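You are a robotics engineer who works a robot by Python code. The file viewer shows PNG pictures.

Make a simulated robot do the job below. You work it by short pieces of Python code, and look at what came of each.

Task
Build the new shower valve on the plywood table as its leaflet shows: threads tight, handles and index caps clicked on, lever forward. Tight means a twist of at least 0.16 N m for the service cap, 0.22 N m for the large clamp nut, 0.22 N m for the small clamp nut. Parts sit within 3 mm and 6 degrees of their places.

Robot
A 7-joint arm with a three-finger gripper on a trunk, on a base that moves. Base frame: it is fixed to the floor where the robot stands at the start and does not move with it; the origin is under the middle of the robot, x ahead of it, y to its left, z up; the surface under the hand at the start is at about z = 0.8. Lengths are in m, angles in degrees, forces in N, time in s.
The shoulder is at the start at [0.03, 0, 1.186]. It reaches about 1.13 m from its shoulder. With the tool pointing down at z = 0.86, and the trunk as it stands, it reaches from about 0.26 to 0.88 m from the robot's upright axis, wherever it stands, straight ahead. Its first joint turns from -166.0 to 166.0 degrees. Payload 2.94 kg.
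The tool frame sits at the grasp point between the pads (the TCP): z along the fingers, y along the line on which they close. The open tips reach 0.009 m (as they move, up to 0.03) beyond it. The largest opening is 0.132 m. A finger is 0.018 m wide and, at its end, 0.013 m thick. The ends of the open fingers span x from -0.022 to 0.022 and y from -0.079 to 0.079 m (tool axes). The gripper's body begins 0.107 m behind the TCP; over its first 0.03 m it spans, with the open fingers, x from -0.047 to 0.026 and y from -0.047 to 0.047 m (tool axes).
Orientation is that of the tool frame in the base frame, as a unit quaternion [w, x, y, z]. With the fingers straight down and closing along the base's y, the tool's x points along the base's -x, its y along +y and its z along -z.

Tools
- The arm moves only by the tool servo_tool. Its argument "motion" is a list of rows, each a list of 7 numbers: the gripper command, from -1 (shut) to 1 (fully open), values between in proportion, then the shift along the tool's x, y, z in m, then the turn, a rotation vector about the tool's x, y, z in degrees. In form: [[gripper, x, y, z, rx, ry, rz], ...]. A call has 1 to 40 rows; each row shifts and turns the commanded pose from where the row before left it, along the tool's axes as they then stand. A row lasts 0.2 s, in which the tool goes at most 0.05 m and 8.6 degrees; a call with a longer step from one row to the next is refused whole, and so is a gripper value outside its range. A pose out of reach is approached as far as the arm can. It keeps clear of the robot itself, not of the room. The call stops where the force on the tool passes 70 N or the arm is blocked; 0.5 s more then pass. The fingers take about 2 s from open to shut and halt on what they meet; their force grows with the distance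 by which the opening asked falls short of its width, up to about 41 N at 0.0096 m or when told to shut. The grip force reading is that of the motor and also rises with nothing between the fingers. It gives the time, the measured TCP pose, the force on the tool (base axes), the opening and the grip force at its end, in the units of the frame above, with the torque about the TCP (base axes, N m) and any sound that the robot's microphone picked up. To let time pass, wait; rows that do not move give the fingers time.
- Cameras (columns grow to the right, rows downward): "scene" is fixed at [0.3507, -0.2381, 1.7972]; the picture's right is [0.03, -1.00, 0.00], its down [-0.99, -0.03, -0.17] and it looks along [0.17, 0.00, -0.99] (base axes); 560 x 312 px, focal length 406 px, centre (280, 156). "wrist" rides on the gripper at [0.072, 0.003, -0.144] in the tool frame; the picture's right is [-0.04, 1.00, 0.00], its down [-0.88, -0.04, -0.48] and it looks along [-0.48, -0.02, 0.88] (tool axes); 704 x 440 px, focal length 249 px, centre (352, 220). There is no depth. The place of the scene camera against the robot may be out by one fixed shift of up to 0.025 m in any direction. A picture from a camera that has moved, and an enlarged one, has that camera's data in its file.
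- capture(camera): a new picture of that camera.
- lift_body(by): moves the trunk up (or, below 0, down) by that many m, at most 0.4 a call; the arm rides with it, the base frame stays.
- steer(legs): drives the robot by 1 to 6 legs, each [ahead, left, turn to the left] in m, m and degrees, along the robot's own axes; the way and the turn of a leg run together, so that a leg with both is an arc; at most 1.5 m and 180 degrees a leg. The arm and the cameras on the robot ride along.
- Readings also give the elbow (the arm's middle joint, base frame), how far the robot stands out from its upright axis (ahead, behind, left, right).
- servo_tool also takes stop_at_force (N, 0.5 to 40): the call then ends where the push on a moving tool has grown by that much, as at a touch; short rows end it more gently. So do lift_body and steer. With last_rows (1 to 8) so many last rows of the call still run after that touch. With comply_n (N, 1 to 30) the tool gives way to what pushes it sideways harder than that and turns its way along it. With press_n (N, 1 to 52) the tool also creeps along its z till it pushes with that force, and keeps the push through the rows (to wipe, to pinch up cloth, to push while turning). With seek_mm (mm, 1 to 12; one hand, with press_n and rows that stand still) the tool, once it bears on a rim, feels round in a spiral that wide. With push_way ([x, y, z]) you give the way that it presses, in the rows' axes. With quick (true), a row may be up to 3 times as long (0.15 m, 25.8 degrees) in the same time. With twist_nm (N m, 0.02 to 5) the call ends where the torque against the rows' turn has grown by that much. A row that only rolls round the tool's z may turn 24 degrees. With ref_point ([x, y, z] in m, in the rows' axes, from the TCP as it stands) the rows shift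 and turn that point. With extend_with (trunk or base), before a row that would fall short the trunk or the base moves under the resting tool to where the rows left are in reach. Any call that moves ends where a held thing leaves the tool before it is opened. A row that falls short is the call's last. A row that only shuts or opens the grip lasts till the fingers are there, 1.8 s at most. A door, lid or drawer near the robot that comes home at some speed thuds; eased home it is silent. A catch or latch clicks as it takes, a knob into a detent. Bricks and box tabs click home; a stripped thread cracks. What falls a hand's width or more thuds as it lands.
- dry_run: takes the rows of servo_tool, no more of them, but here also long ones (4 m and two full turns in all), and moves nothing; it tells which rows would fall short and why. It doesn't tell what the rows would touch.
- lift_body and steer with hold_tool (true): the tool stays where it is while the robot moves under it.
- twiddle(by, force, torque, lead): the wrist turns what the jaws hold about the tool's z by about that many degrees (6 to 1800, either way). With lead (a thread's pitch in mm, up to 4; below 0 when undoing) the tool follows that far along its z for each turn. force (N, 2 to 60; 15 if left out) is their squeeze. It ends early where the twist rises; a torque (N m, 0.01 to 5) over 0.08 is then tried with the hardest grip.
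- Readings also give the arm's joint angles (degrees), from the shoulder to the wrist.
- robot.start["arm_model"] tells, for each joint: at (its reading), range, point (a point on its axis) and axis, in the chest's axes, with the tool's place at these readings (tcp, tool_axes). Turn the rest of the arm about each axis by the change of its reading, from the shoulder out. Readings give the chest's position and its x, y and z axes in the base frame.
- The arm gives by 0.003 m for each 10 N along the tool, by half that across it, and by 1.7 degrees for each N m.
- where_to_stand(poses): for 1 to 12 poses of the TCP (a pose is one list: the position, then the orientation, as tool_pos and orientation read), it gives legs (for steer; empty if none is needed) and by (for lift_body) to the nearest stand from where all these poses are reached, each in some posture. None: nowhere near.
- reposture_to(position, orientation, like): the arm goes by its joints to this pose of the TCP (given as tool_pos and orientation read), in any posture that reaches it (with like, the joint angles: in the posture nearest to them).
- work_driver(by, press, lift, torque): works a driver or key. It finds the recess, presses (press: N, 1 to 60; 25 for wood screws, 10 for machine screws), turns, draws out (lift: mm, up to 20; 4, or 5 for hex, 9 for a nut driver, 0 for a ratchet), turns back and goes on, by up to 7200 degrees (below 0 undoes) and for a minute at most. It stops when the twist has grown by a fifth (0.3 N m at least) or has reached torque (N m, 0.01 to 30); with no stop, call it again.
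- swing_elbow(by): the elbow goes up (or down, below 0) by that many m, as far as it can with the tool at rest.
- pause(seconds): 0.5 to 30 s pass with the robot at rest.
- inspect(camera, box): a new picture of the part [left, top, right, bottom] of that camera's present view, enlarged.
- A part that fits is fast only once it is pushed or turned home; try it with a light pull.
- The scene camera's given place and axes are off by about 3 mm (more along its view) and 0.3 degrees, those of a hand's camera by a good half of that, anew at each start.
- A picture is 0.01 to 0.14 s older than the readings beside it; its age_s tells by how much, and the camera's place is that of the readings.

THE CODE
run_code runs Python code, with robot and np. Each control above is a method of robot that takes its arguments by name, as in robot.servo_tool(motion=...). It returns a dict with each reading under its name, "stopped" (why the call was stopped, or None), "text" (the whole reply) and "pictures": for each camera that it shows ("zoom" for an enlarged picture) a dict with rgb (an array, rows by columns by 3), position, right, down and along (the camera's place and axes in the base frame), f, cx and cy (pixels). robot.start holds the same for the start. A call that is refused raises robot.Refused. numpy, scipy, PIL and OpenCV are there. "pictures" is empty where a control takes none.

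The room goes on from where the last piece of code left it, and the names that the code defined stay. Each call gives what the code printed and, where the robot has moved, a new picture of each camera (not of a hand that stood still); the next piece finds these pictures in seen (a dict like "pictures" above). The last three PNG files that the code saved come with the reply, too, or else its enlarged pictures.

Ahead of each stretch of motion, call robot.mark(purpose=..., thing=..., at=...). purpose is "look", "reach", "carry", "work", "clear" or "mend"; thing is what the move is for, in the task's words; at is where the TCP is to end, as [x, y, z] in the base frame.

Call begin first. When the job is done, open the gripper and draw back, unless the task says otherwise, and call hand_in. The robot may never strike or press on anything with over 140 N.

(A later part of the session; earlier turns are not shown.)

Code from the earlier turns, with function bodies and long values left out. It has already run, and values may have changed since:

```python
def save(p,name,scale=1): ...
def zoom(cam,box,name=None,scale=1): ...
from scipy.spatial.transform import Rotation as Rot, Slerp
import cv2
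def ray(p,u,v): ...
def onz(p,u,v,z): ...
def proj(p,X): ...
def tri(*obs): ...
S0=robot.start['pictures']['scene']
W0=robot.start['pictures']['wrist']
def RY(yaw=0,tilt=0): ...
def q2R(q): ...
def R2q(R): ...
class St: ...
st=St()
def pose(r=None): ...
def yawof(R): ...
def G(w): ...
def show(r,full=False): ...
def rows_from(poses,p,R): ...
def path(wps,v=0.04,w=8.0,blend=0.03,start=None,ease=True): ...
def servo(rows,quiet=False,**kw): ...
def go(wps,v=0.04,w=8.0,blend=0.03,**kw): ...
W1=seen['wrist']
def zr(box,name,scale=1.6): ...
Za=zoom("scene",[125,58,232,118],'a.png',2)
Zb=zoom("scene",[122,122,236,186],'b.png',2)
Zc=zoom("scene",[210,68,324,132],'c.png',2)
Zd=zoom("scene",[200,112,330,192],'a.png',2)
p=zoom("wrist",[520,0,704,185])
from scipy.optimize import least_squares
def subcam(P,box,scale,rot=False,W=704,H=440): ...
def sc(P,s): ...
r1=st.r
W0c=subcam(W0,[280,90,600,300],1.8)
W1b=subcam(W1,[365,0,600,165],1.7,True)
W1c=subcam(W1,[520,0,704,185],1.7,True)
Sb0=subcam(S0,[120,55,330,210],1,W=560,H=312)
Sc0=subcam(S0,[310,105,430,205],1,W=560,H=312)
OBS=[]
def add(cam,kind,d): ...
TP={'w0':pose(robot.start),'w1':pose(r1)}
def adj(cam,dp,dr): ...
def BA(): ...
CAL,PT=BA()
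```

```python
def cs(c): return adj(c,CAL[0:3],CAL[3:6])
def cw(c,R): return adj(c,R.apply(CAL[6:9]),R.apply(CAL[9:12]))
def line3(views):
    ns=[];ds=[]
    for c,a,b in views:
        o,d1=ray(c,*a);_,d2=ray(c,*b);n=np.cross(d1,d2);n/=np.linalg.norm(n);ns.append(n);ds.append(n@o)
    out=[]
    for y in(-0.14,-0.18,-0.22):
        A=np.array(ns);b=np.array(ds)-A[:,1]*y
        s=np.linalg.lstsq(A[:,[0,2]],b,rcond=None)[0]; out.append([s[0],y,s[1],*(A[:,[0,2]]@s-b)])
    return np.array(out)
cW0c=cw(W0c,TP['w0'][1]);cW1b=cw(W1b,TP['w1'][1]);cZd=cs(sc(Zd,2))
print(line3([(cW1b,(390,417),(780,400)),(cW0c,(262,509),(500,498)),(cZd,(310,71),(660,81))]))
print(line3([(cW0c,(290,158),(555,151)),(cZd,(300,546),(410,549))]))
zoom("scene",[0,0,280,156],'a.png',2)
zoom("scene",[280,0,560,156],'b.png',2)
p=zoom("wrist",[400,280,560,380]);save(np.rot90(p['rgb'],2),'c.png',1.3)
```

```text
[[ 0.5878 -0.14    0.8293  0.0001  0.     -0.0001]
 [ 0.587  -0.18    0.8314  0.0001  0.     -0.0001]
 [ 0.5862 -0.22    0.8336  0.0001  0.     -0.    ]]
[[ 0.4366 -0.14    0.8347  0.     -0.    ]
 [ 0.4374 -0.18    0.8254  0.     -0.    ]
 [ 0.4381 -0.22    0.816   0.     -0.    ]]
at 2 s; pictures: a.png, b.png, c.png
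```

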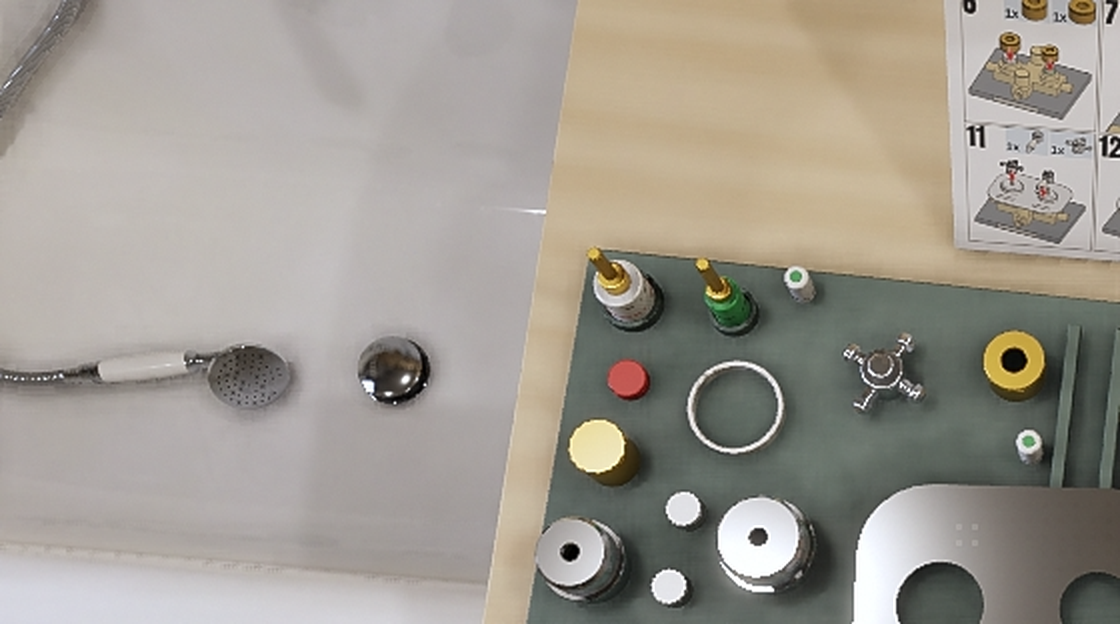

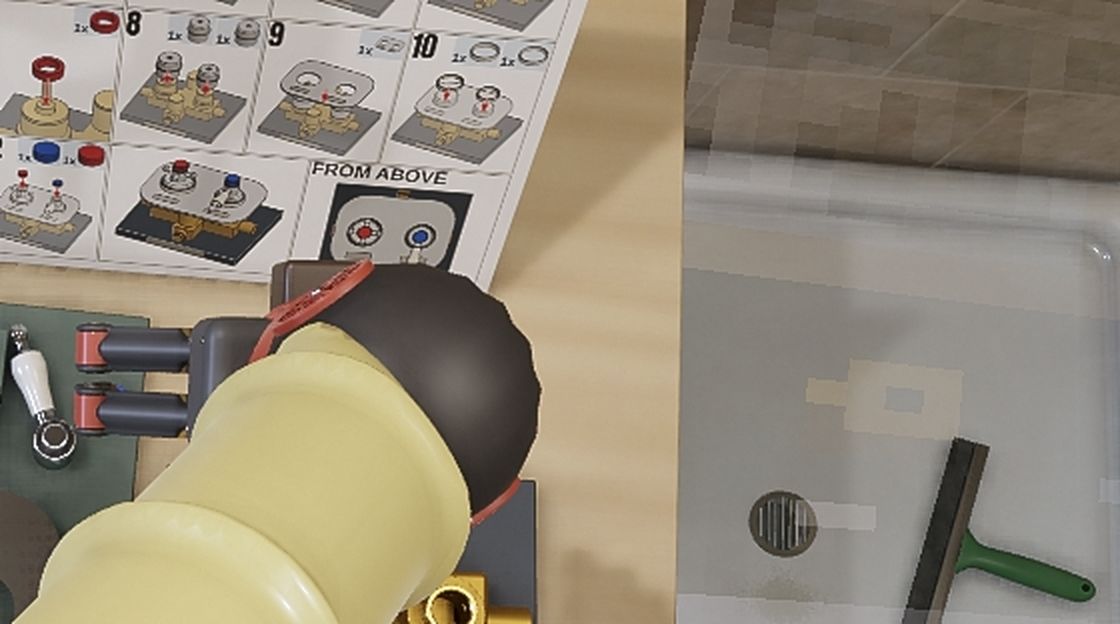

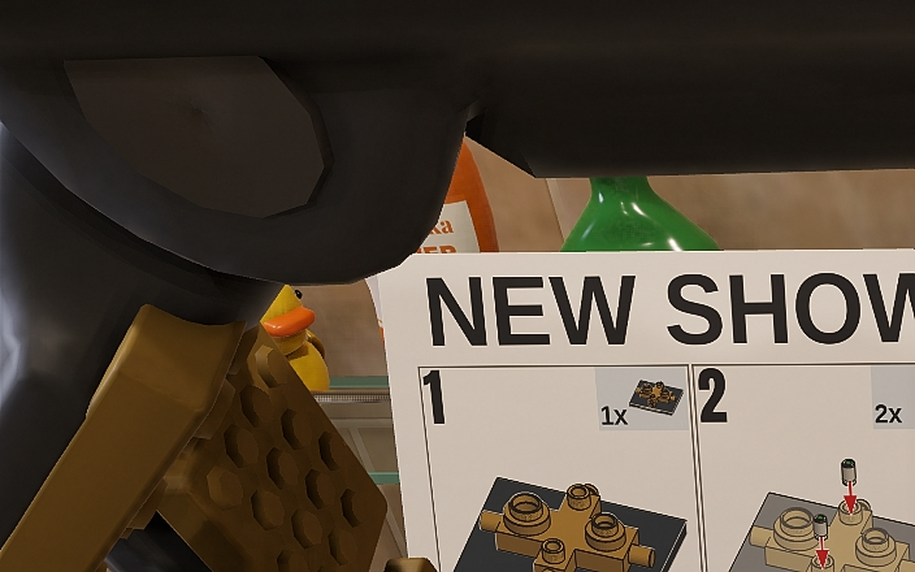

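```python
def toolcam(c,r=None):
    p,R=pose(r); d=dict(c); d['position']=R.inv().apply(np.array(c['position'])-p)
    for k in('right','down','along'): d[k]=R.inv().apply(np.array(c[k]))
    return d
def onplane(c,u,v,ax,val):
    o,d=ray(c,u,v); return o+d*(val-o[ax])/d[ax]
print({k:v for k,v in toolcam(W1).items() if k!='rgb'})
print({k:v for k,v in toolcam(W0,robot.start).items() if k!='rgb'})
Fa=zoom('wrist',[150,180,310,280],'a.png',1.5)
Fb=zoom('wrist',[420,160,580,260],'b.png',1.5)
V1=zoom('wrist',[150,0,370,110],'c.png',1.6)
```

```text
{'position': array([ 0.0725,  0.0023, -0.1434]), 'right': array([-0.0425,  0.9991,  0.0003]), 'down': array([-0.8796, -0.0374, -0.4742]), 'along': array([-0.4738, -0.0204,  0.8804]), 'f': 248.6, 'cx': 352.0, 'cy': 220.0, 'age_s': 0.04}
{'position': array([ 0.0724,  0.0031, -0.1442]), 'right': array([-0.0431,  0.9991, -0.0003]), 'down': array([-0.8776, -0.038 , -0.4778]), 'along': array([-0.4774, -0.0202,  0.8784]), 'f': 248.6, 'cx': 352.0, 'cy': 220.0, 'age_s': 0.023}
at 2 s; pictures: a.png, b.png, c.png
```

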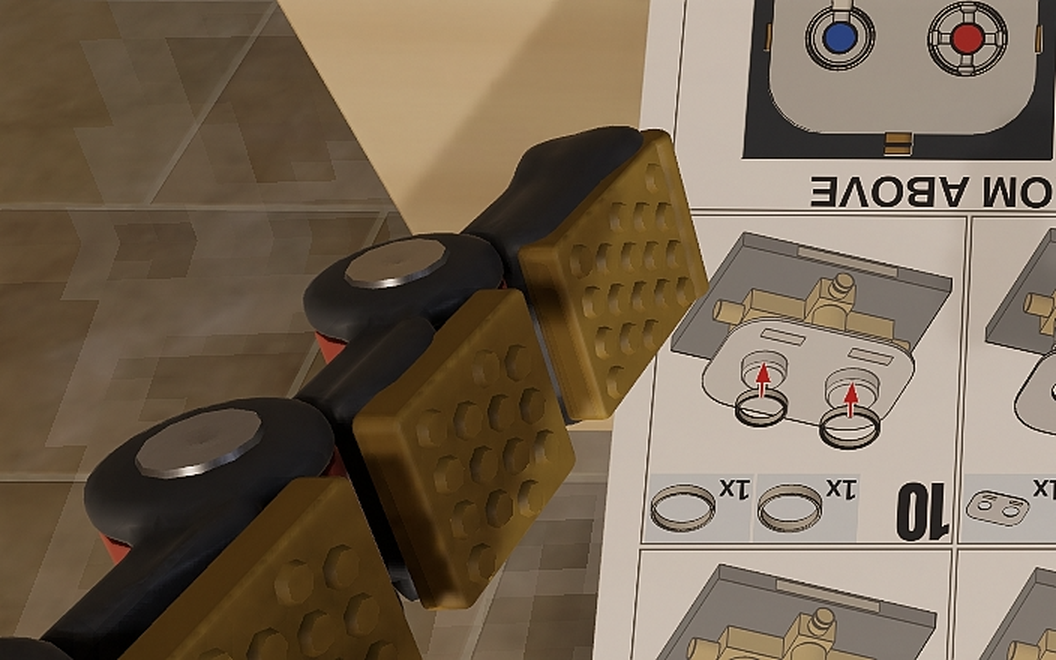

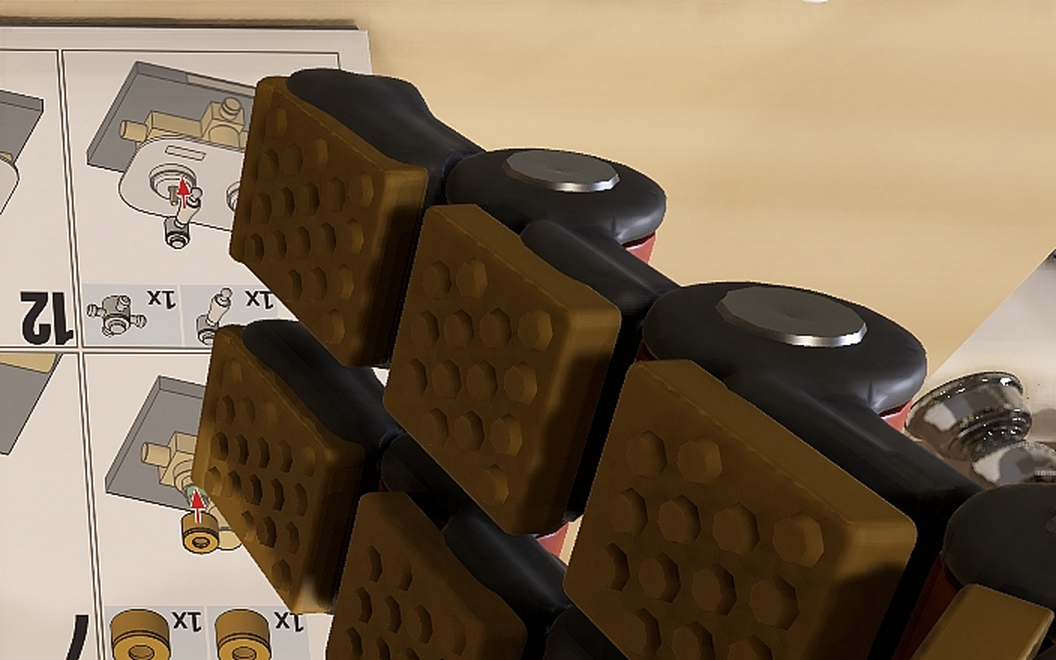

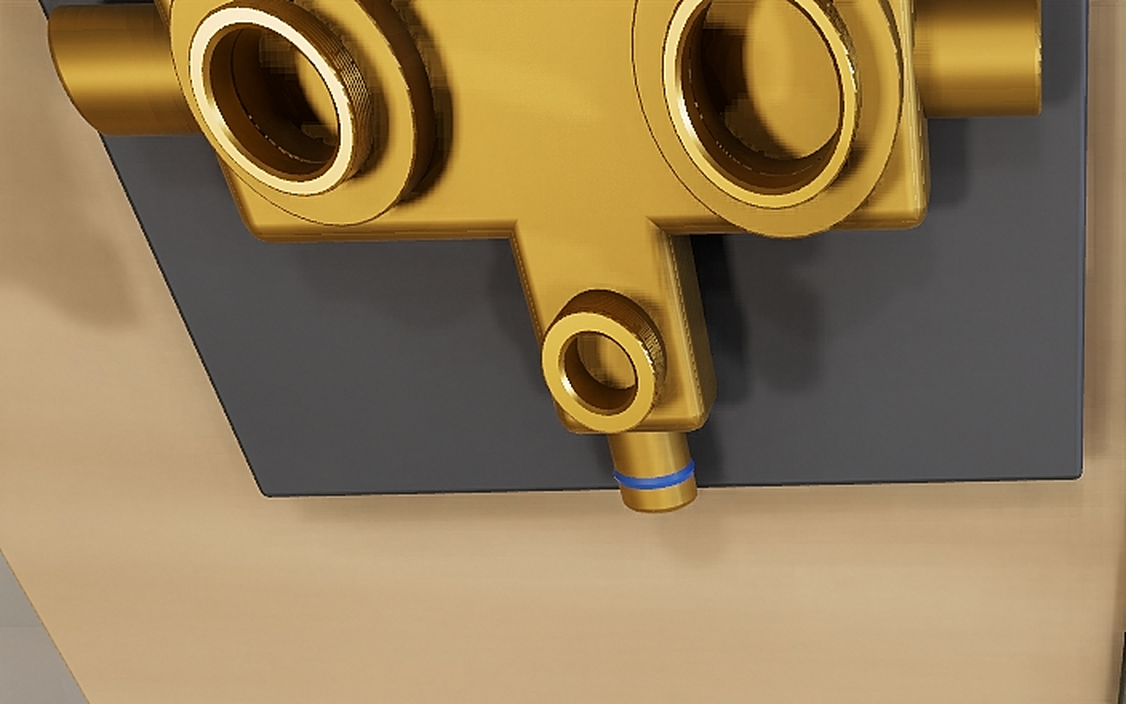

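```python
ta=toolcam(sc(Fa,1.5));tb=toolcam(sc(Fb,1.5))
for n,uv in dict(tipfront=(668,132),tipback=(710,292),basefront=(556,250),baseback=(608,418)).items(): print('thumb',n,onplane(ta,*uv,1,-0.066))
for n,uv in dict(t1=(258,82),t2=(230,255),b1=(390,172),b2=(350,368),t3=(216,330),t4=(193,480),b3=(335,450),b4=(293,612)).items(): print('fing',n,onplane(tb,*uv,1,0.066))
cV1=cw(sc(V1,1.6),TP['w1'][1]); cS=cs(Sc0); cW0=cw(W0,TP['w0'][1])
print('far',tri((cV1,599,372),(cS,283,81)))
print('small',tri((cV1,272,100),(cS,351,148),(cW0,157,198)))
print('large',tri((cV1,762,85),(cS,221,143),(cW0,222.5,197)))
print('near',tri((cS,284,217),(cW0,180,161)))
print('board FL',tri((cV1,1080,477),(cS,129,35)))
print('board FR',tri((cV1,265,496),(cS,416,47)))
save(W0['rgb'][110:245,100:300],'a.png',5)
```

```text
thumb tipfront [ 0.0101 -0.066   0.0051]
thumb tipback [-0.0081 -0.066   0.0054]
thumb basefront [ 0.0107 -0.066  -0.0209]
thumb baseback [-0.0064 -0.066  -0.0207]
fing t1 [0.023 0.066 0.005]
fing t2 [0.0056 0.066  0.0048]
fing b1 [ 0.0242  0.066  -0.0218]
fing b2 [ 0.007  0.066 -0.022]
fing t3 [-0.0027  0.066   0.0052]
fing t4 [-0.0201  0.066   0.0047]
fing b3 [-0.0006  0.066  -0.0224]
fing b4 [-0.0185  0.066  -0.0211]
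far (array([ 0.5592, -0.4528,  0.8763]), [0.0005247785054574468, 0.0005247785054576111])
small (array([ 0.5108, -0.5056,  0.867 ]), [0.0012436102013153036, 0.0010233321046292402, 0.000471137182324261])
large (array([ 0.5122, -0.4076,  0.8689]), [0.0008819357579284108, 0.000745115921744485, 0.00013796277143977444])
near (array([ 0.4592, -0.4551,  0.8613]), [0.00026781040892055453, 0.00026781040892043235])
board FL (array([ 0.6107, -0.3437,  0.811 ]), [0.00045491326123103153, 0.00045491326123099624])
board FR (array([ 0.6023, -0.5711,  0.8221]), [0.0003493161298697781, 0.0003493161298700138])
at 2 s; pictures: a.png
```

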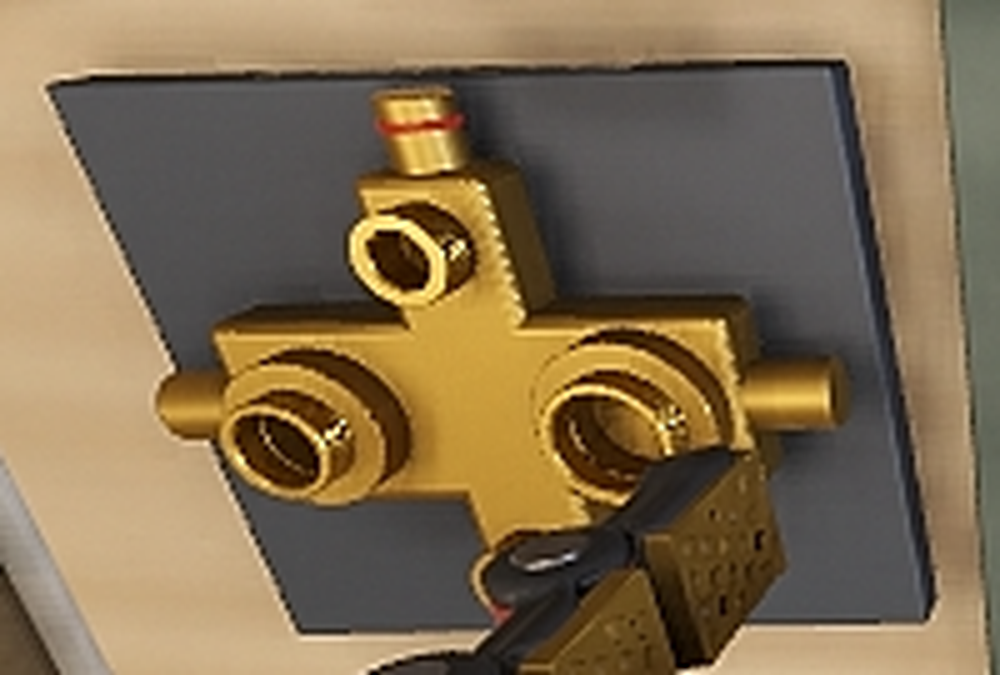

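```python
LOG=[]
def snap(tag=None):
    c=robot.capture(camera='wrist'); w=c['pictures']['wrist']
    LOG.append((tag,st.r,w)); t=toolcam(w)
    print('camtool',t['position'],t['along'],t['right']); return w
robot.mark(purpose="reach",thing="first check valve",at=[0.614,-0.183,0.858])
r=go([([0.614,-0.19,0.96],RY(0),G(0.032)),([0.614,-0.183,0.912],RY(0),G(0.032))])
W2=snap('w2'); r2=st.r
print(robot.capture(camera='wrist').keys())
A2=zoom('wrist',[272,150,432,250],'a.png',1.6)
B2=zoom('wrist',[200,0,600,250],'b.png',1.8)
```

```text
t=4.0 p=[ 0.6157 -0.1834  0.9103] yaw=-0.2 z=[ 0.004 -0.    -1.   ] F=[0.8, -0.2, 0.8] T=[0.0, 0.02, -0.01] gap=0.032 gf=0.0 j=[17.7, 27.7, 27.8, 85.1, 0.4, 38.8, -17.9] stop=None {"joints allow a turn about the tool's z of": [190.0, -150.0]}
camtool [ 0.0743  0.0016 -0.1452] [-0.4747 -0.0154  0.88  ] [-0.0399  0.9992 -0.004 ]
dict_keys(['stopped', 'text', 'taken', 'pictures'])
at 4 s; pictures: scene, wrist, a.png, b.png
```

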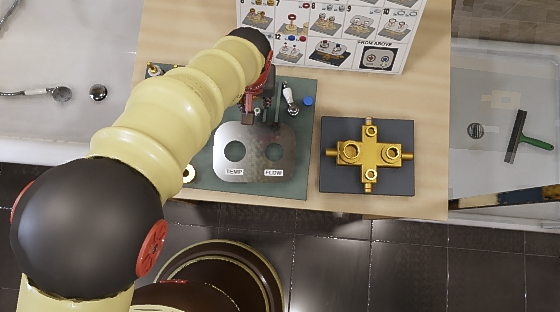

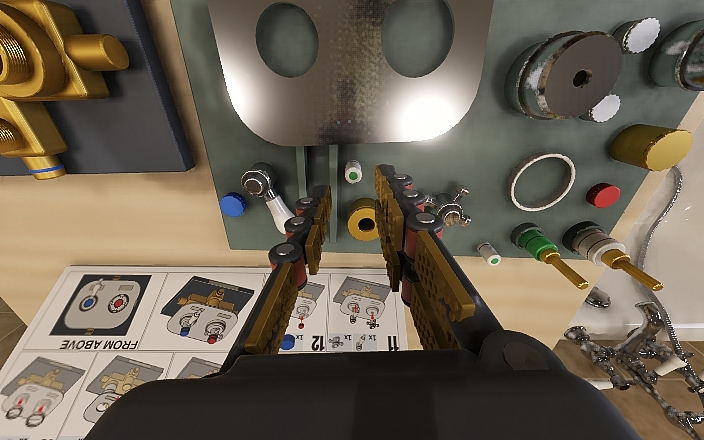

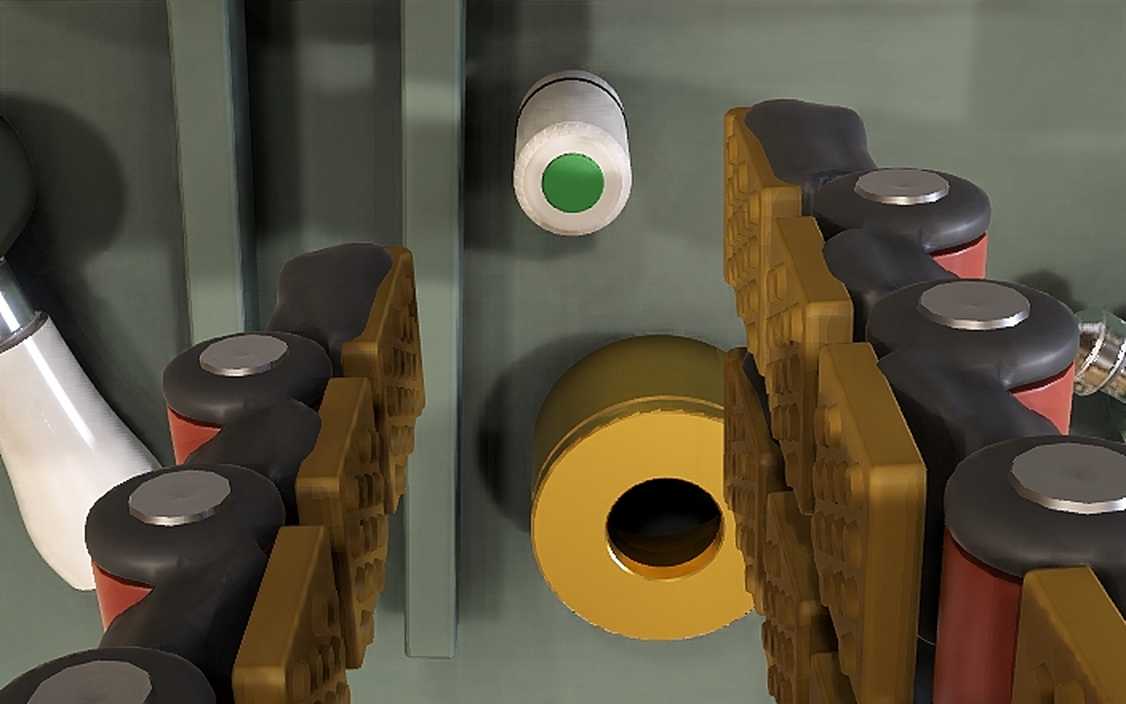

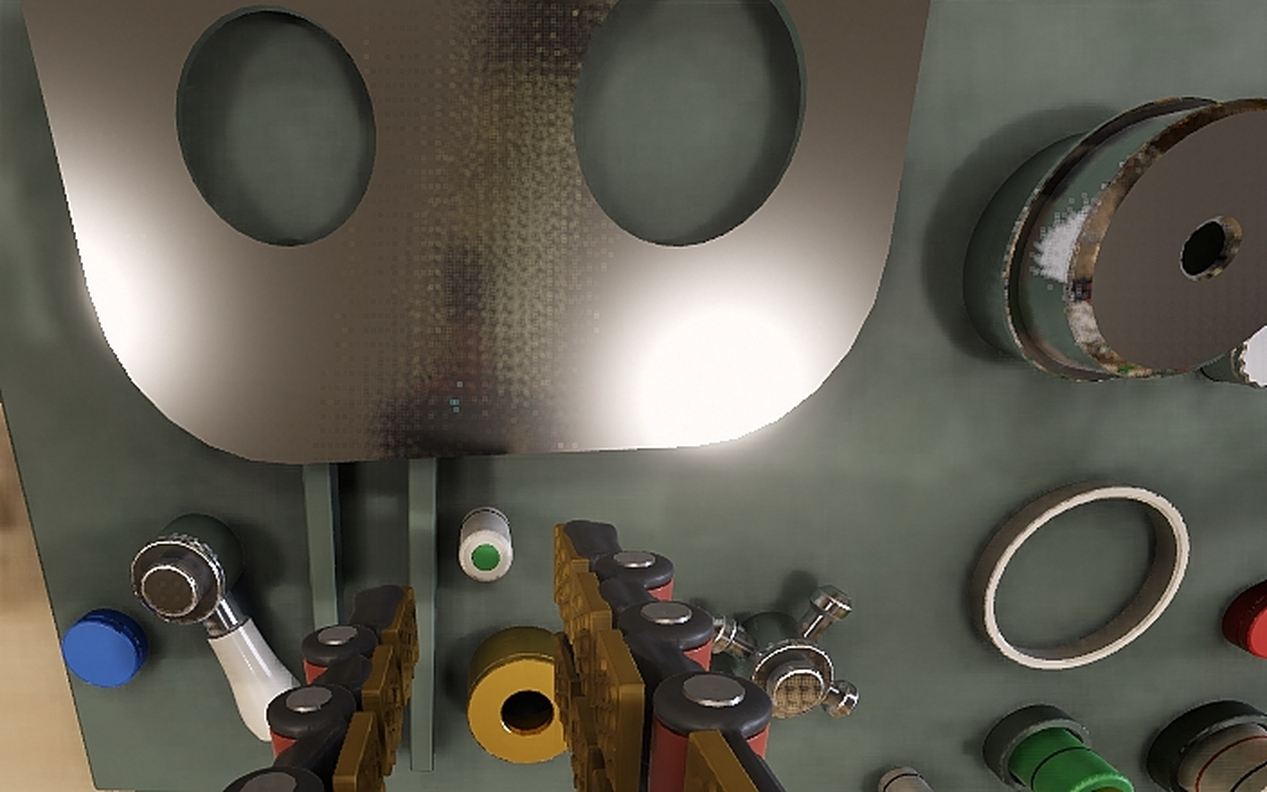

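```python
for w in (W2,seen['wrist'],A2,B2): print(w['position'],w['along'],w['right'])
print(r2['text'])
rr=robot.pause(seconds=0.5); print(rr['text'])
w=robot.capture(camera='wrist')['pictures']['wrist'];print(w['position'],w['along'],w['right'])
print(toolcam(w,rr)['position'],toolcam(w,rr)['along'])
```

```text
[ 0.5408 -0.1815  1.0552] [ 0.4782 -0.0173 -0.8781] [0.0439 0.999  0.0042]
[ 0.5408 -0.1815  1.0552] [ 0.4782 -0.0173 -0.8781] [0.0439 0.999  0.0042]
[ 0.5408 -0.1815  1.0552] [ 0.4782 -0.0173 -0.8781] [0.0439 0.999  0.0042]
[ 0.5408 -0.1815  1.0552] [ 0.4782 -0.0173 -0.8781] [0.0439 0.999  0.0042]
t: 4.0
tool_pos: [0.6157, -0.1834, 0.9103]
orientation: [0.002, 0.002, 1.0, 0.0]
wrist_force: [0.8, -0.2, 0.8]
ft_torque: [0.0, 0.02, -0.01]
finger_gap: 0.032
grasp_force: 0.0
joint angles: [17.7, 27.7, 27.8, 85.1, 0.4, 38.8, -17.9]
elbow: [0.3273, -0.0952, 1.4777]
joints allow a turn about the tool's z of: [190.0, -150.0]
trunk travel left (down, up): [-0.25, 0.29]
robot x, y, heading: [-0.0008, 0.004, 0.0]
stands out: [0.676, 0.27, 0.273, 0.27]
chest position: [0.0062, -0.0019, 1.1855]
chest axes: [[1.0, 0.0001, -0.0054], [-0.0001, 1.0, 0.0005], [0.0054, -0.0005, 1.0]]
t: 4.5
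tool_pos: [0.6145, -0.1848, 0.9095]
orientation: [0.002, 0.001, 1.0, 0.001]
wrist_force: [0.9, 0.1, -0.3]
mean force: [0.19, 0.29, -0.09]
ft_torque: [0.0, -0.01, 0.01]
finger_gap: 0.032
grasp_force: 0.0
joint angles: [17.8, 27.7, 27.9, 85.2, 0.5, 38.6, -18.0]
elbow: [0.3267, -0.0952, 1.4749]
trunk travel left (down, up): [-0.25, 0.29]
robot x, y, heading: [-0.0008, 0.004, 0.0]
stands out: [0.675, 0.27, 0.273, 0.27]
chest position: [0.0061, -0.002, 1.1854]
chest axes: [[1.0, 0.0001, -0.0053], [0.0, 1.0, 0.0006], [0.0053, -0.0006, 1.0]]
[ 0.5413 -0.1819  1.0542] [ 0.4814 -0.0196 -0.8763] [0.0456 0.9989 0.0027]
[ 0.0726  0.003  -0.145 ] [-0.4779 -0.0204  0.8782]
at 4 s; pictures: scene, wrist
```

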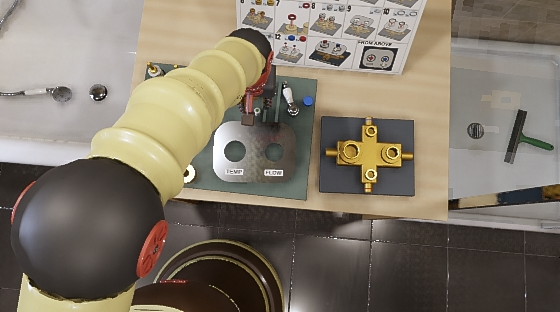

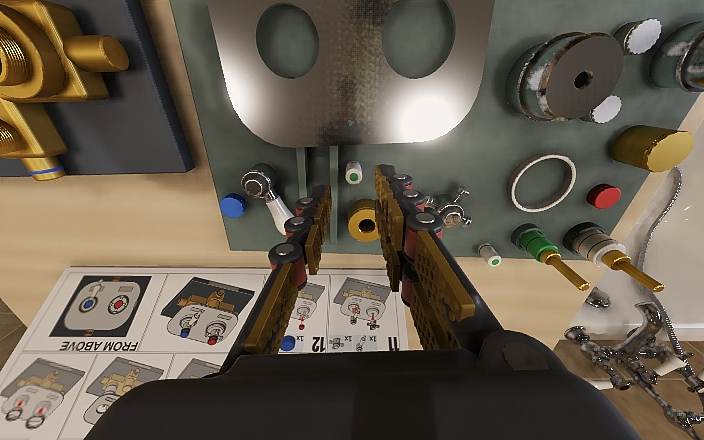

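```python
from scipy.ndimage import map_coordinates, gaussian_filter
st.r=rr; r3=rr
def zoomat(cam,X,half,base=None):
    base=base or robot.capture(camera=cam)['pictures'][cam]
    c=cs(base) if cam=='scene' else base
    u,v=proj(c,X); H,W=base['rgb'].shape[:2]
    d=(np.array(X)-c['position'])@c['along']; hh=max(half*c['f']/d,H/12); hw=hh*W/H
    hh=min(hh,H/2);hw=min(hw,W/2)
    u=np.clip(u,hw,W-hw);v=np.clip(v,hh,H-hh)
    return zoom(cam,[float(u-hw),float(v-hh),float(u+hw),float(v+hh)])
def circ(C,r,n=90,a0=0,a1=360):
    a=np.radians(np.linspace(a0,a1,n,endpoint=False)); return np.array(C)+r*np.c_[np.cos(a),np.sin(a),0*a]
def fitc(c,C,r,dl=0.0015,a0=0,a1=360,fixr=False,pol=0,iters=3,img=None):
    im=gaussian_filter(np.asarray(c['rgb'] if img is None else img,float),(1,1,0)); C=np.array(C,float)
    H,W=im.shape[:2]
    for it in range(iters):
        ds=np.linspace(-dl,dl,41); pts=[];wt=[]
        P=np.array([proj(c,circ(C,r+d,120,a0,a1)) for d in ds])
        V=np.stack([map_coordinates(im[...,k],[P[...,1]-.5,P[...,0]-.5],order=1,mode='nearest') for k in range(3)],-1)
        D=np.gradient(V,axis=0); g=np.linalg.norm(D,axis=-1) if pol==0 else pol*D.sum(-1)
        g=g*np.exp(-0.5*(ds/dl/0.9)**2)[:,None]
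        i=g.argmax(0); ok=(i>0)&(i<40)&(P[20,:,0]>2)&(P[20,:,0]<W-2)&(P[20,:,1]>2)&(P[20,:,1]<H-2)
        a=np.radians(np.linspace(a0,a1,120,endpoint=False))
        E=(C[:2]+(r+ds[i])[:,None]*np.c_[np.cos(a),np.sin(a)])[ok]
        f=lambda x:np.linalg.norm(E-x[:2],axis=1)-(r if fixr else x[2])
        s=least_squares(f,[C[0],C[1],r],loss='cauchy',f_scale=0.00012,x_scale=0.001)
        C[:2]=s.x[:2]; r=r if fixr else s.x[2]; dl=max(dl*0.6,0.0005)
    return C,r,float(np.mean(np.abs(s.fun)<0.0002)*ok.mean())
def draw(c,circles=(),pts=(),scale=1.5,lines=()):
    im=cv2.resize(np.ascontiguousarray(c['rgb']).astype(np.uint8),None,fx=scale,fy=scale,interpolation=cv2.INTER_CUBIC)
    cols=[(255,0,255),(0,255,255),(255,40,40),(40,255,40),(60,120,255),(255,255,255)]
    for k,(C,r) in enumerate(circles):
        for q in proj(c,circ(C,r,48))*scale: cv2.circle(im,(int(q[0]),int(q[1])),1,cols[k%6],-1)
    for X in pts:
        q=proj(c,X)*scale; cv2.drawMarker(im,(int(q[0]),int(q[1])),(255,0,0),cv2.MARKER_CROSS,10,1)
    for A,B in lines:
        a=proj(c,A)*scale;b=proj(c,B)*scale; cv2.line(im,(int(a[0]),int(a[1])),(int(b[0]),int(b[1])),(0,255,255),1)
    return im
def mosaic(ims,name,cols=3):
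    h=max(i.shape[0] for i in ims);w=max(i.shape[1] for i in ims); n=(len(ims)+cols-1)//cols
    M=np.zeros((h*n,w*cols,3),np.uint8)
    for k,i in enumerate(ims): M[k//cols*h:k//cols*h+i.shape[0],k%cols*w:k%cols*w+i.shape[1]]=i
    save(M,name)
W3=w; TP['w2']=pose(r2); TP['w3']=pose(r3)
add(sc(A2,1.6),'w2',dict(cvA=(573,183),nutS=(665,529),railL=(430,657)))
add(sc(B2,1.8),'w2',dict(blue=(101,652),lever=(168,589),cross=(797,692),slvL=(1211,247),holeS=(276,126)))
C3a=zoom('wrist',[470,160,680,300],'a.png',1.8)
C3b=zoom('wrist',[490,0,704,180],'b.png',1.8)
C3c=zoom('wrist',[0,0,300,260],'c.png',1.8)
ta=toolcam(sc(A2,1.6),r3)
```

```text
at 4 s; pictures: a.png, b.png, c.png
```

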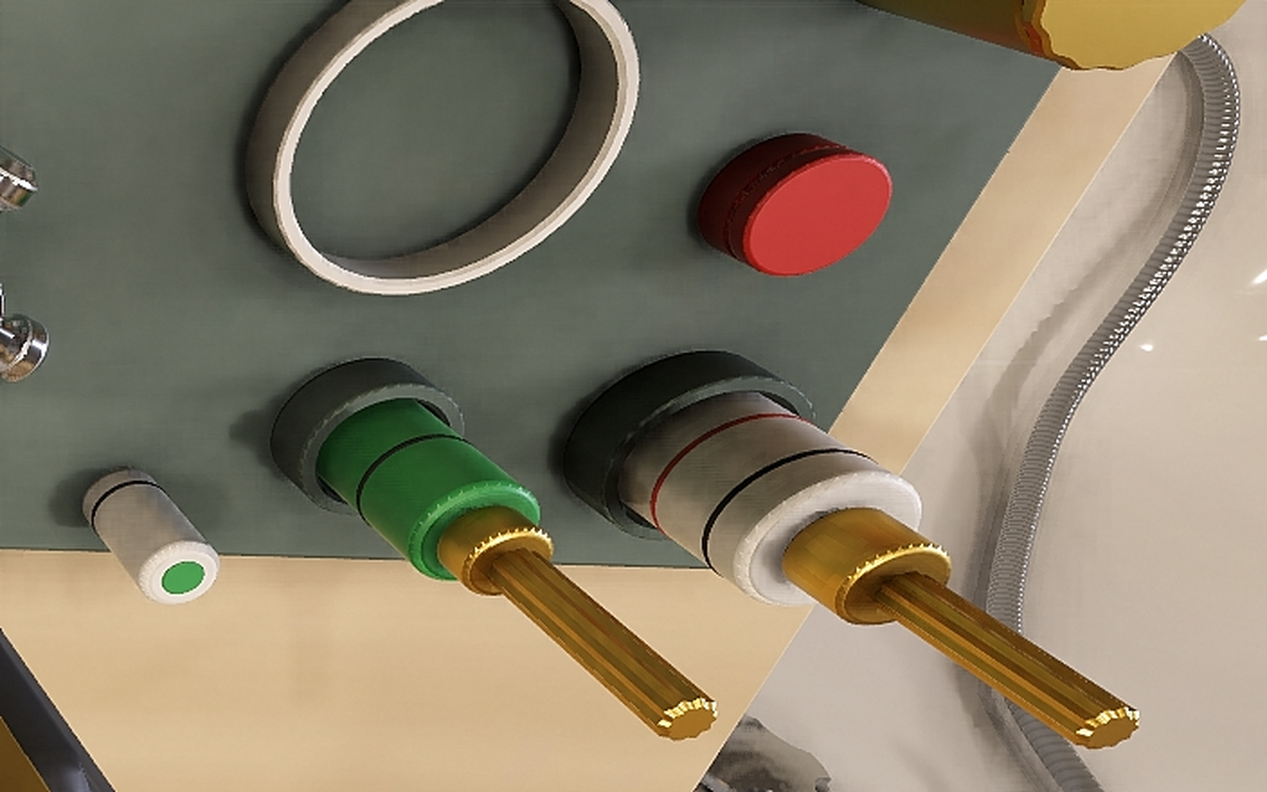

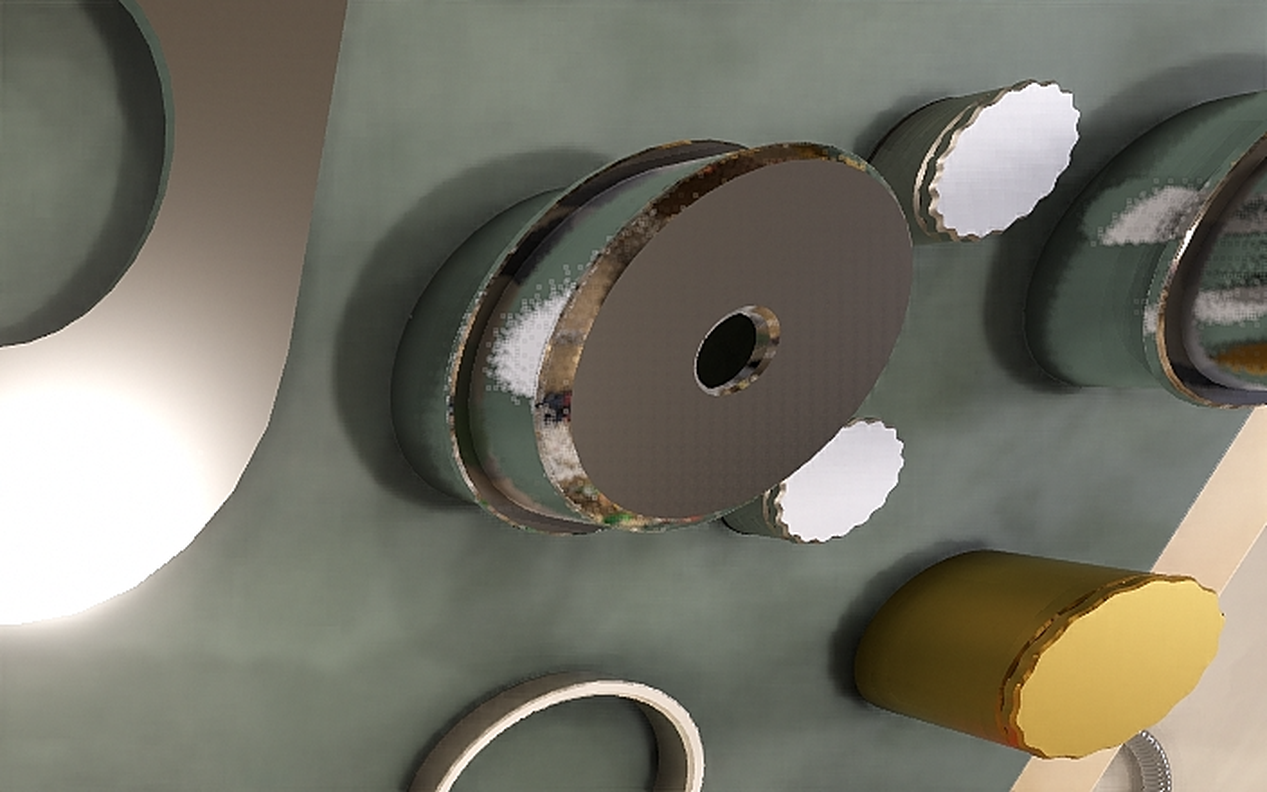

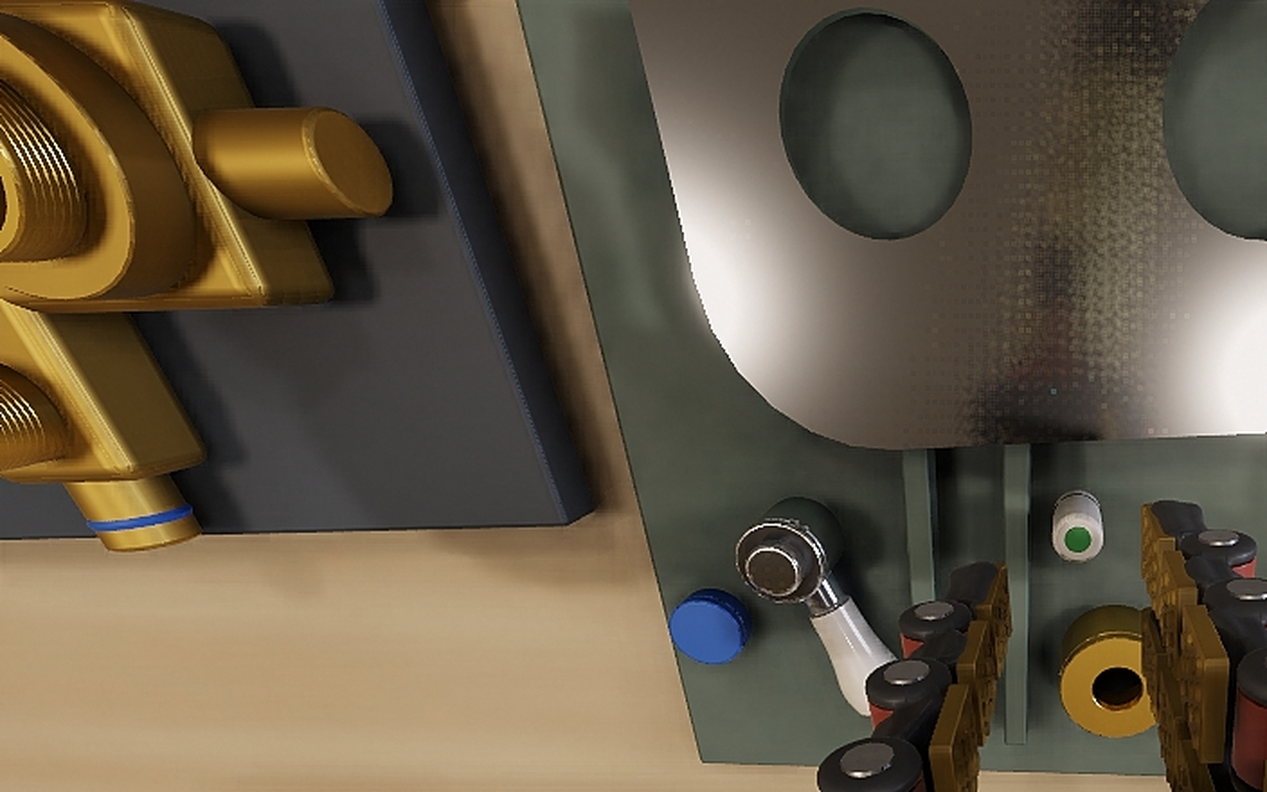

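```python
add(sc(C3a,1.8),'w3',dict(cvB=(182.5,577),gtip=(688,723),wtip=(1108,732),red=(819,212)))
add(sc(C3b,1.8),'w3',dict(slvL=(737,351),filN=(1005,160),capF=(1120,668),filF=(842,480)))
add(sc(C3c,1.8),'w3',dict(blue=(707,630),lever=(772,570),cvA=(1077.5,539),nutS=(1117,687),matFR=(702,762),railL=(1016,743),holeS=(875,124),boardFL=(566,524)))
add(sc(Zb,2),'s',dict(filF=(481,51)))
add(Sc0,'s',dict(boardFL=(129,35),boardFR=(416,47),pF=(283,81),pS=(351,148),pL=(221,143),pN=(284,217)))
add(sc(V1,1.6),'w1',dict(boardFL=(1080,477),boardFR=(265,496),pF=(599,372),pS=(272,100),pL=(762,85)))
CAL,PT=BA()
ta=toolcam(cw(sc(A2,1.6),TP['w2'][1]),r2)
MOUNT=dict(position=np.array([0.0725,0.0028,-0.1443]),right=np.array([-0.0425,0.9991,0.0]),down=np.array([-0.8783,-0.0374,-0.4766]),along=np.array([-0.4762,-0.0203,0.8791]))
def tc(c):
    d=dict(c); d.update(MOUNT); return d
ta=tc(sc(A2,1.6))
for n,uv,x in [('thumb tip front',(412,250),0.009),('thumb tip back',(425,405),-0.009),('thumb base front',(378,345),0.009),('f1 tip front',(725,112),0.022),('f1 tip back',(725,280),0.004),('f2 tip front',(726,352),-0.004),('f2 tip back',(726,505),-0.022),('f1 base front',(762,190),0.022)]:
    print(n,onplane(ta,*uv,0,x),onplane(ta,*uv,1,-0.016 if 'thumb' in n else 0.016))
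```

```text
cost 26.488019073353172 n 218
scene [-0.0095 -0.0075  0.0041  0.0016 -0.0001 -0.0041] [0.0037 0.0044 0.0027 0.0041 0.0039 0.0026]
wrist [-0.0007  0.0001 -0.0001 -0.0018 -0.003   0.0013] [0.0017 0.0017 0.0014 0.0023 0.003  0.0024]
[[ 0.     -0.      0.0001  0.0001 -0.0004 -0.    ]
 [-0.      0.0001  0.0001  0.0019  0.      0.0002]
 [ 0.0006 -0.0003 -0.0001 -0.0008 -0.0005 -0.0003]
 [-0.001   0.0001 -0.0001 -0.0002  0.0006  0.0003]]
blue [ 0.6459 -0.3076  0.826 ] [0.0024 0.0019 0.0018] [0.3 2.2 1.1 0.9 0.4]
boardFL [ 0.6081 -0.3428  0.8232] [0.0023 0.0019 0.0018] [1.2 1.6 0.7]
boardFR [ 0.603  -0.5696  0.8223] [0.003  0.0038 0.0062] [0.1 0. ]
capF [0.6028 0.0776 0.8501] [0.0023 0.0021 0.002 ] [2.  1.3 0.3]
capN [0.4589 0.0496 0.8479] [0.0021 0.0022 0.0028] [0.5 0.4]
cross [ 0.6585 -0.091   0.8481] [0.0024 0.0019 0.002 ] [2.  0.7 0.4 1.1]
cvA [ 0.6139 -0.1826  0.844 ] [0.0022 0.0018 0.0019] [1.4 0.6 0.5 0.3 0.1]
cvB [ 0.7167 -0.0349  0.8431] [0.0025 0.002  0.002 ] [0.6 0.7 0.4 0.3]
filF [0.5698 0.028  0.8323] [0.0023 0.002  0.002 ] [0.1 0.2]
filN [0.5215 0.0341 0.8313] [0.0022 0.002  0.002 ] [1.8 1.2 0.1]
gtip [0.7009 0.0075 0.8996] [0.0024 0.002  0.0018] [0.7 0.9 1.  1.3]
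holder [0.4643 0.099  0.8239] [0.0022 0.0023 0.003 ] [0.5 0.3]
holeL [ 0.5128 -0.1315  0.8339] [0.0023 0.002  0.0044] [0.2 0.1]
holeS [ 0.5124 -0.2262  0.834 ] [0.0021 0.0018 0.002 ] [0.3 0.8 0.3 0.1]
lever [ 0.6177 -0.2713  0.8478] [0.0023 0.0018 0.0017] [6.1 2.3 0.5 0.9 0.3]
matFR [ 0.7055 -0.3311  0.8161] [0.0026 0.0019 0.0022] [0.9 0.6 1.3 1.5]
matNL [0.4375 0.1302 0.8139] [0.0022 0.0025 0.0031] [1.4 0.8]
matNR [ 0.401  -0.3059  0.8078] [0.0022 0.0031 0.0114] [0.2 0.7]
nutL [ 0.4567 -0.0165  0.8418] [0.0021 0.0022 0.0033] [0.9 0.6]
nutS [ 0.6658 -0.1719  0.8417] [0.0024 0.0018 0.0019] [0.6 0.4 0.7 0.7 1.2]
pF [ 0.5597 -0.4517  0.8768] [0.0045 0.0044 0.0135] [0.6 0.2]
pL [ 0.5108 -0.4049  0.8814] [0.0061 0.0062 0.0386] [1.4 0.3]
pS [ 0.5097 -0.5007  0.8775] [0.0022 0.0037 0.0073] [0.6 0.1]
railL [ 0.6936 -0.208   0.8301] [0.0024 0.0019 0.0019] [0.3 0.4 0.5 0.4 0.4]
railR [ 0.6911 -0.2374  0.8296] [0.0025 0.0019 0.0023] [0.8 0.9 0.2]
red [0.6539 0.0706 0.8265] [0.0025 0.0021 0.0021] [2.6 0.5 1.9]
slvL [ 0.5465 -0.0262  0.8642] [0.0021 0.0019 0.0018] [0.6 0.3 2.4 1. ]
slvS [0.5348 0.0838 0.8648] [0.0023 0.0022 0.0026] [0.4 0.2]
wtip [0.7063 0.0717 0.8993] [0.0025 0.002  0.0019] [1.  0.8 0.9]
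thumb tip front [ 0.009  -0.0156  0.0269] [ 0.0075 -0.016   0.0309]
thumb tip back [-0.009  -0.0157  0.0273] [-0.0103 -0.016   0.0302]
thumb base front [ 0.009  -0.0168  0.0026] [ 0.0117 -0.016  -0.0036]
f1 tip front [0.022  0.0168 0.0274] [0.0249 0.016  0.0175]
f1 tip back [0.004  0.0169 0.0276] [0.0082 0.016  0.0172]
f2 tip front [-0.004   0.0169  0.0271] [0.001  0.016  0.0158]
f2 tip back [-0.022   0.0169  0.0259] [-0.0162  0.016   0.0154]
f1 base front [0.022  0.0181 0.0033] [ 0.0289  0.016  -0.0169]
at 4 s; pictures: none, as the robot has not moved
```

```python
al=np.array([-0.4776,-0.0203,0.8783]);al/=np.linalg.norm(al);ri=np.array([-0.0431,0.9991,-0.0003]);ri-=al*(ri@al);ri/=np.linalg.norm(ri)
MOUNT=dict(position=np.array([0.0724,0.003,-0.1443]),right=ri,down=np.cross(al,ri),along=al)
Mm=np.c_[MOUNT['right'],MOUNT['down'],MOUNT['along']]
def campose(w):
    R=Rot.from_matrix(np.c_[w['right'],w['down'],w['along']]@Mm.T)
    return np.array(w['position'])-R.apply(MOUNT['position']),R
def cur():
    return campose(robot.capture(camera='wrist')['pictures']['wrist'])
def fmt(pR): return f"{pR[0]} yaw={yawof(pR[1]):.2f} z={pR[1].as_matrix()[:2,2]}"
st.cmd=cur()
def apply_rows(pR,rows):
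    p,R=pR
    for r_ in rows:
        p=p+R.apply(r_[1:4]); R=R*Rot.from_rotvec(r_[4:7],degrees=True)
    return p,R
def servo(rows,quiet=False,**kw):
    r=robot.servo_tool(motion=rows,**kw); st.r=r; st.g=rows[-1][0]
    st.cmd=apply_rows(st.cmd,rows)
    if r['stopped'] or 'press_n' in kw or 'comply_n' in kw or 'ref_point' in kw: st.cmd=cur()
    if not quiet: show(r)
    return r
def go(wps,v=0.04,w=8.0,blend=0.03,hold=0,**kw):
    rows=path(wps,v,w,blend,start=st.cmd); rows+=[[rows[-1][0],0,0,0,0,0,0]]*hold
    while len(rows)>40:
        servo(rows[:40],**kw); rows=rows[40:]
    return servo(rows,**kw)
def grip(w,n=1,**kw): return servo([[G(w),0,0,0,0,0,0]]*n,**kw)
def state(): print('cmd',fmt(st.cmd),'| cam',fmt(cur()))
state()
go([([0.6139,-0.1832,0.863],RY(0),G(0.030))],v=0.025,hold=1)
state()
Z=zoom('wrist',[290,150,410,225],'a.png',1.5)
```

```text
cmd [ 0.6143 -0.1848  0.9102] yaw=-0.14 z=[0.0044 0.0022] | cam [ 0.6143 -0.1848  0.9102] yaw=-0.14 z=[0.0044 0.0022]
t=6.6 p=[ 0.6125 -0.182   0.8646] yaw=-0.1 z=[-0.004 -0.002 -1.   ] F=[-0.7, 0.4, -0.4] T=[0.02, -0.01, 0.03] gap=0.0308 gf=0.0 j=[17.4, 31.5, 29.4, 83.6, -0.2, 35.3, -17.1] stop=None {"joints allow a turn about the tool's z of": [190.0, -150.0]}
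cmd [ 0.6139 -0.1832  0.863 ] yaw=0.00 z=[-0. -0.] | cam [ 0.6144 -0.1827  0.8653] yaw=-0.15 z=[-0.0053 -0.0034]
at 7 s; pictures: scene, wrist, a.png
```

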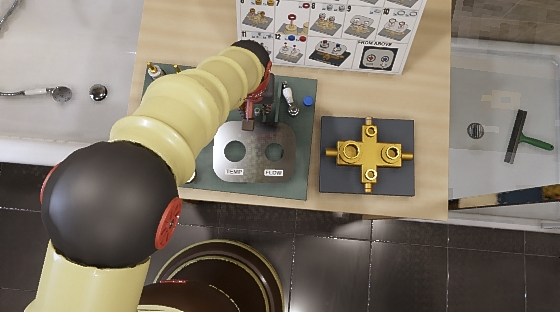

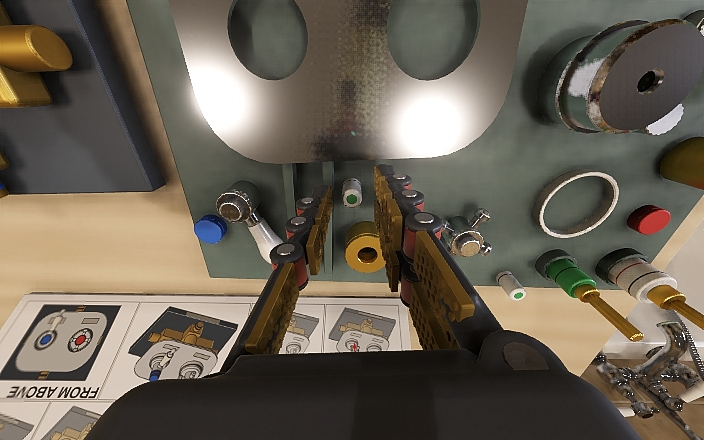

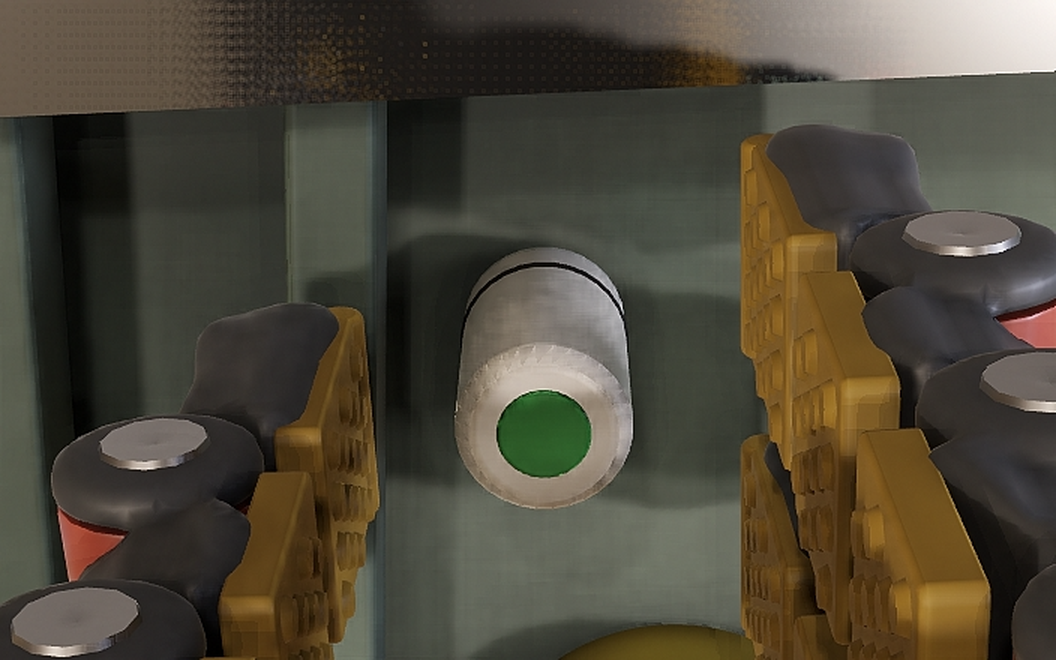

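```python
t=tc(sc(Z,1.5))
for z in (0.019,0.021,0.023): print(onplane(t,544,433,2,z))
tz=tc(Z)
C,r_,q=fitc(tz,onplane(t,544,433,2,0.021),0.004,0.001);print(C,r_,q)
C1,r_,q=fitc(tz,C+[0,0,0.001],0.0073,0.0008,90,270);print(C1,r_,q)
for zb in (0.047,0.049,0.051):
    C2,r2_,q=fitc(tz,[C[0],C[1],zb],0.0071,0.0015,-60,60,fixr=True);print(C2,r2_,q)
w=robot.capture(camera='wrist')['pictures']['wrist']
TP['w4']=pose(st.r)
add(sc(Z,1.5),'w4',dict(cvA=(544,433)))
D4=zoom('wrist',[480,170,704,350],'b.png',1.8)
D5=zoom('wrist',[140,150,400,300],'c.png',1.8)
```

```text
[ 0.0005 -0.0002  0.019 ]
[-0.0003 -0.0002  0.021 ]
[-0.0012 -0.0002  0.023 ]
[-0.0005 -0.0002  0.021 ] 0.003921601825124524 1.0
[-0.0004 -0.0002  0.022 ] 0.007353941408122322 1.0
[-0.0019 -0.      0.047 ] 0.0071 0.975
[-0.0011 -0.0002  0.049 ] 0.0071 0.9916666666666667
[-0.0018 -0.0002  0.051 ] 0.0071 0.9833333333333333
at 7 s; pictures: b.png, c.png
```

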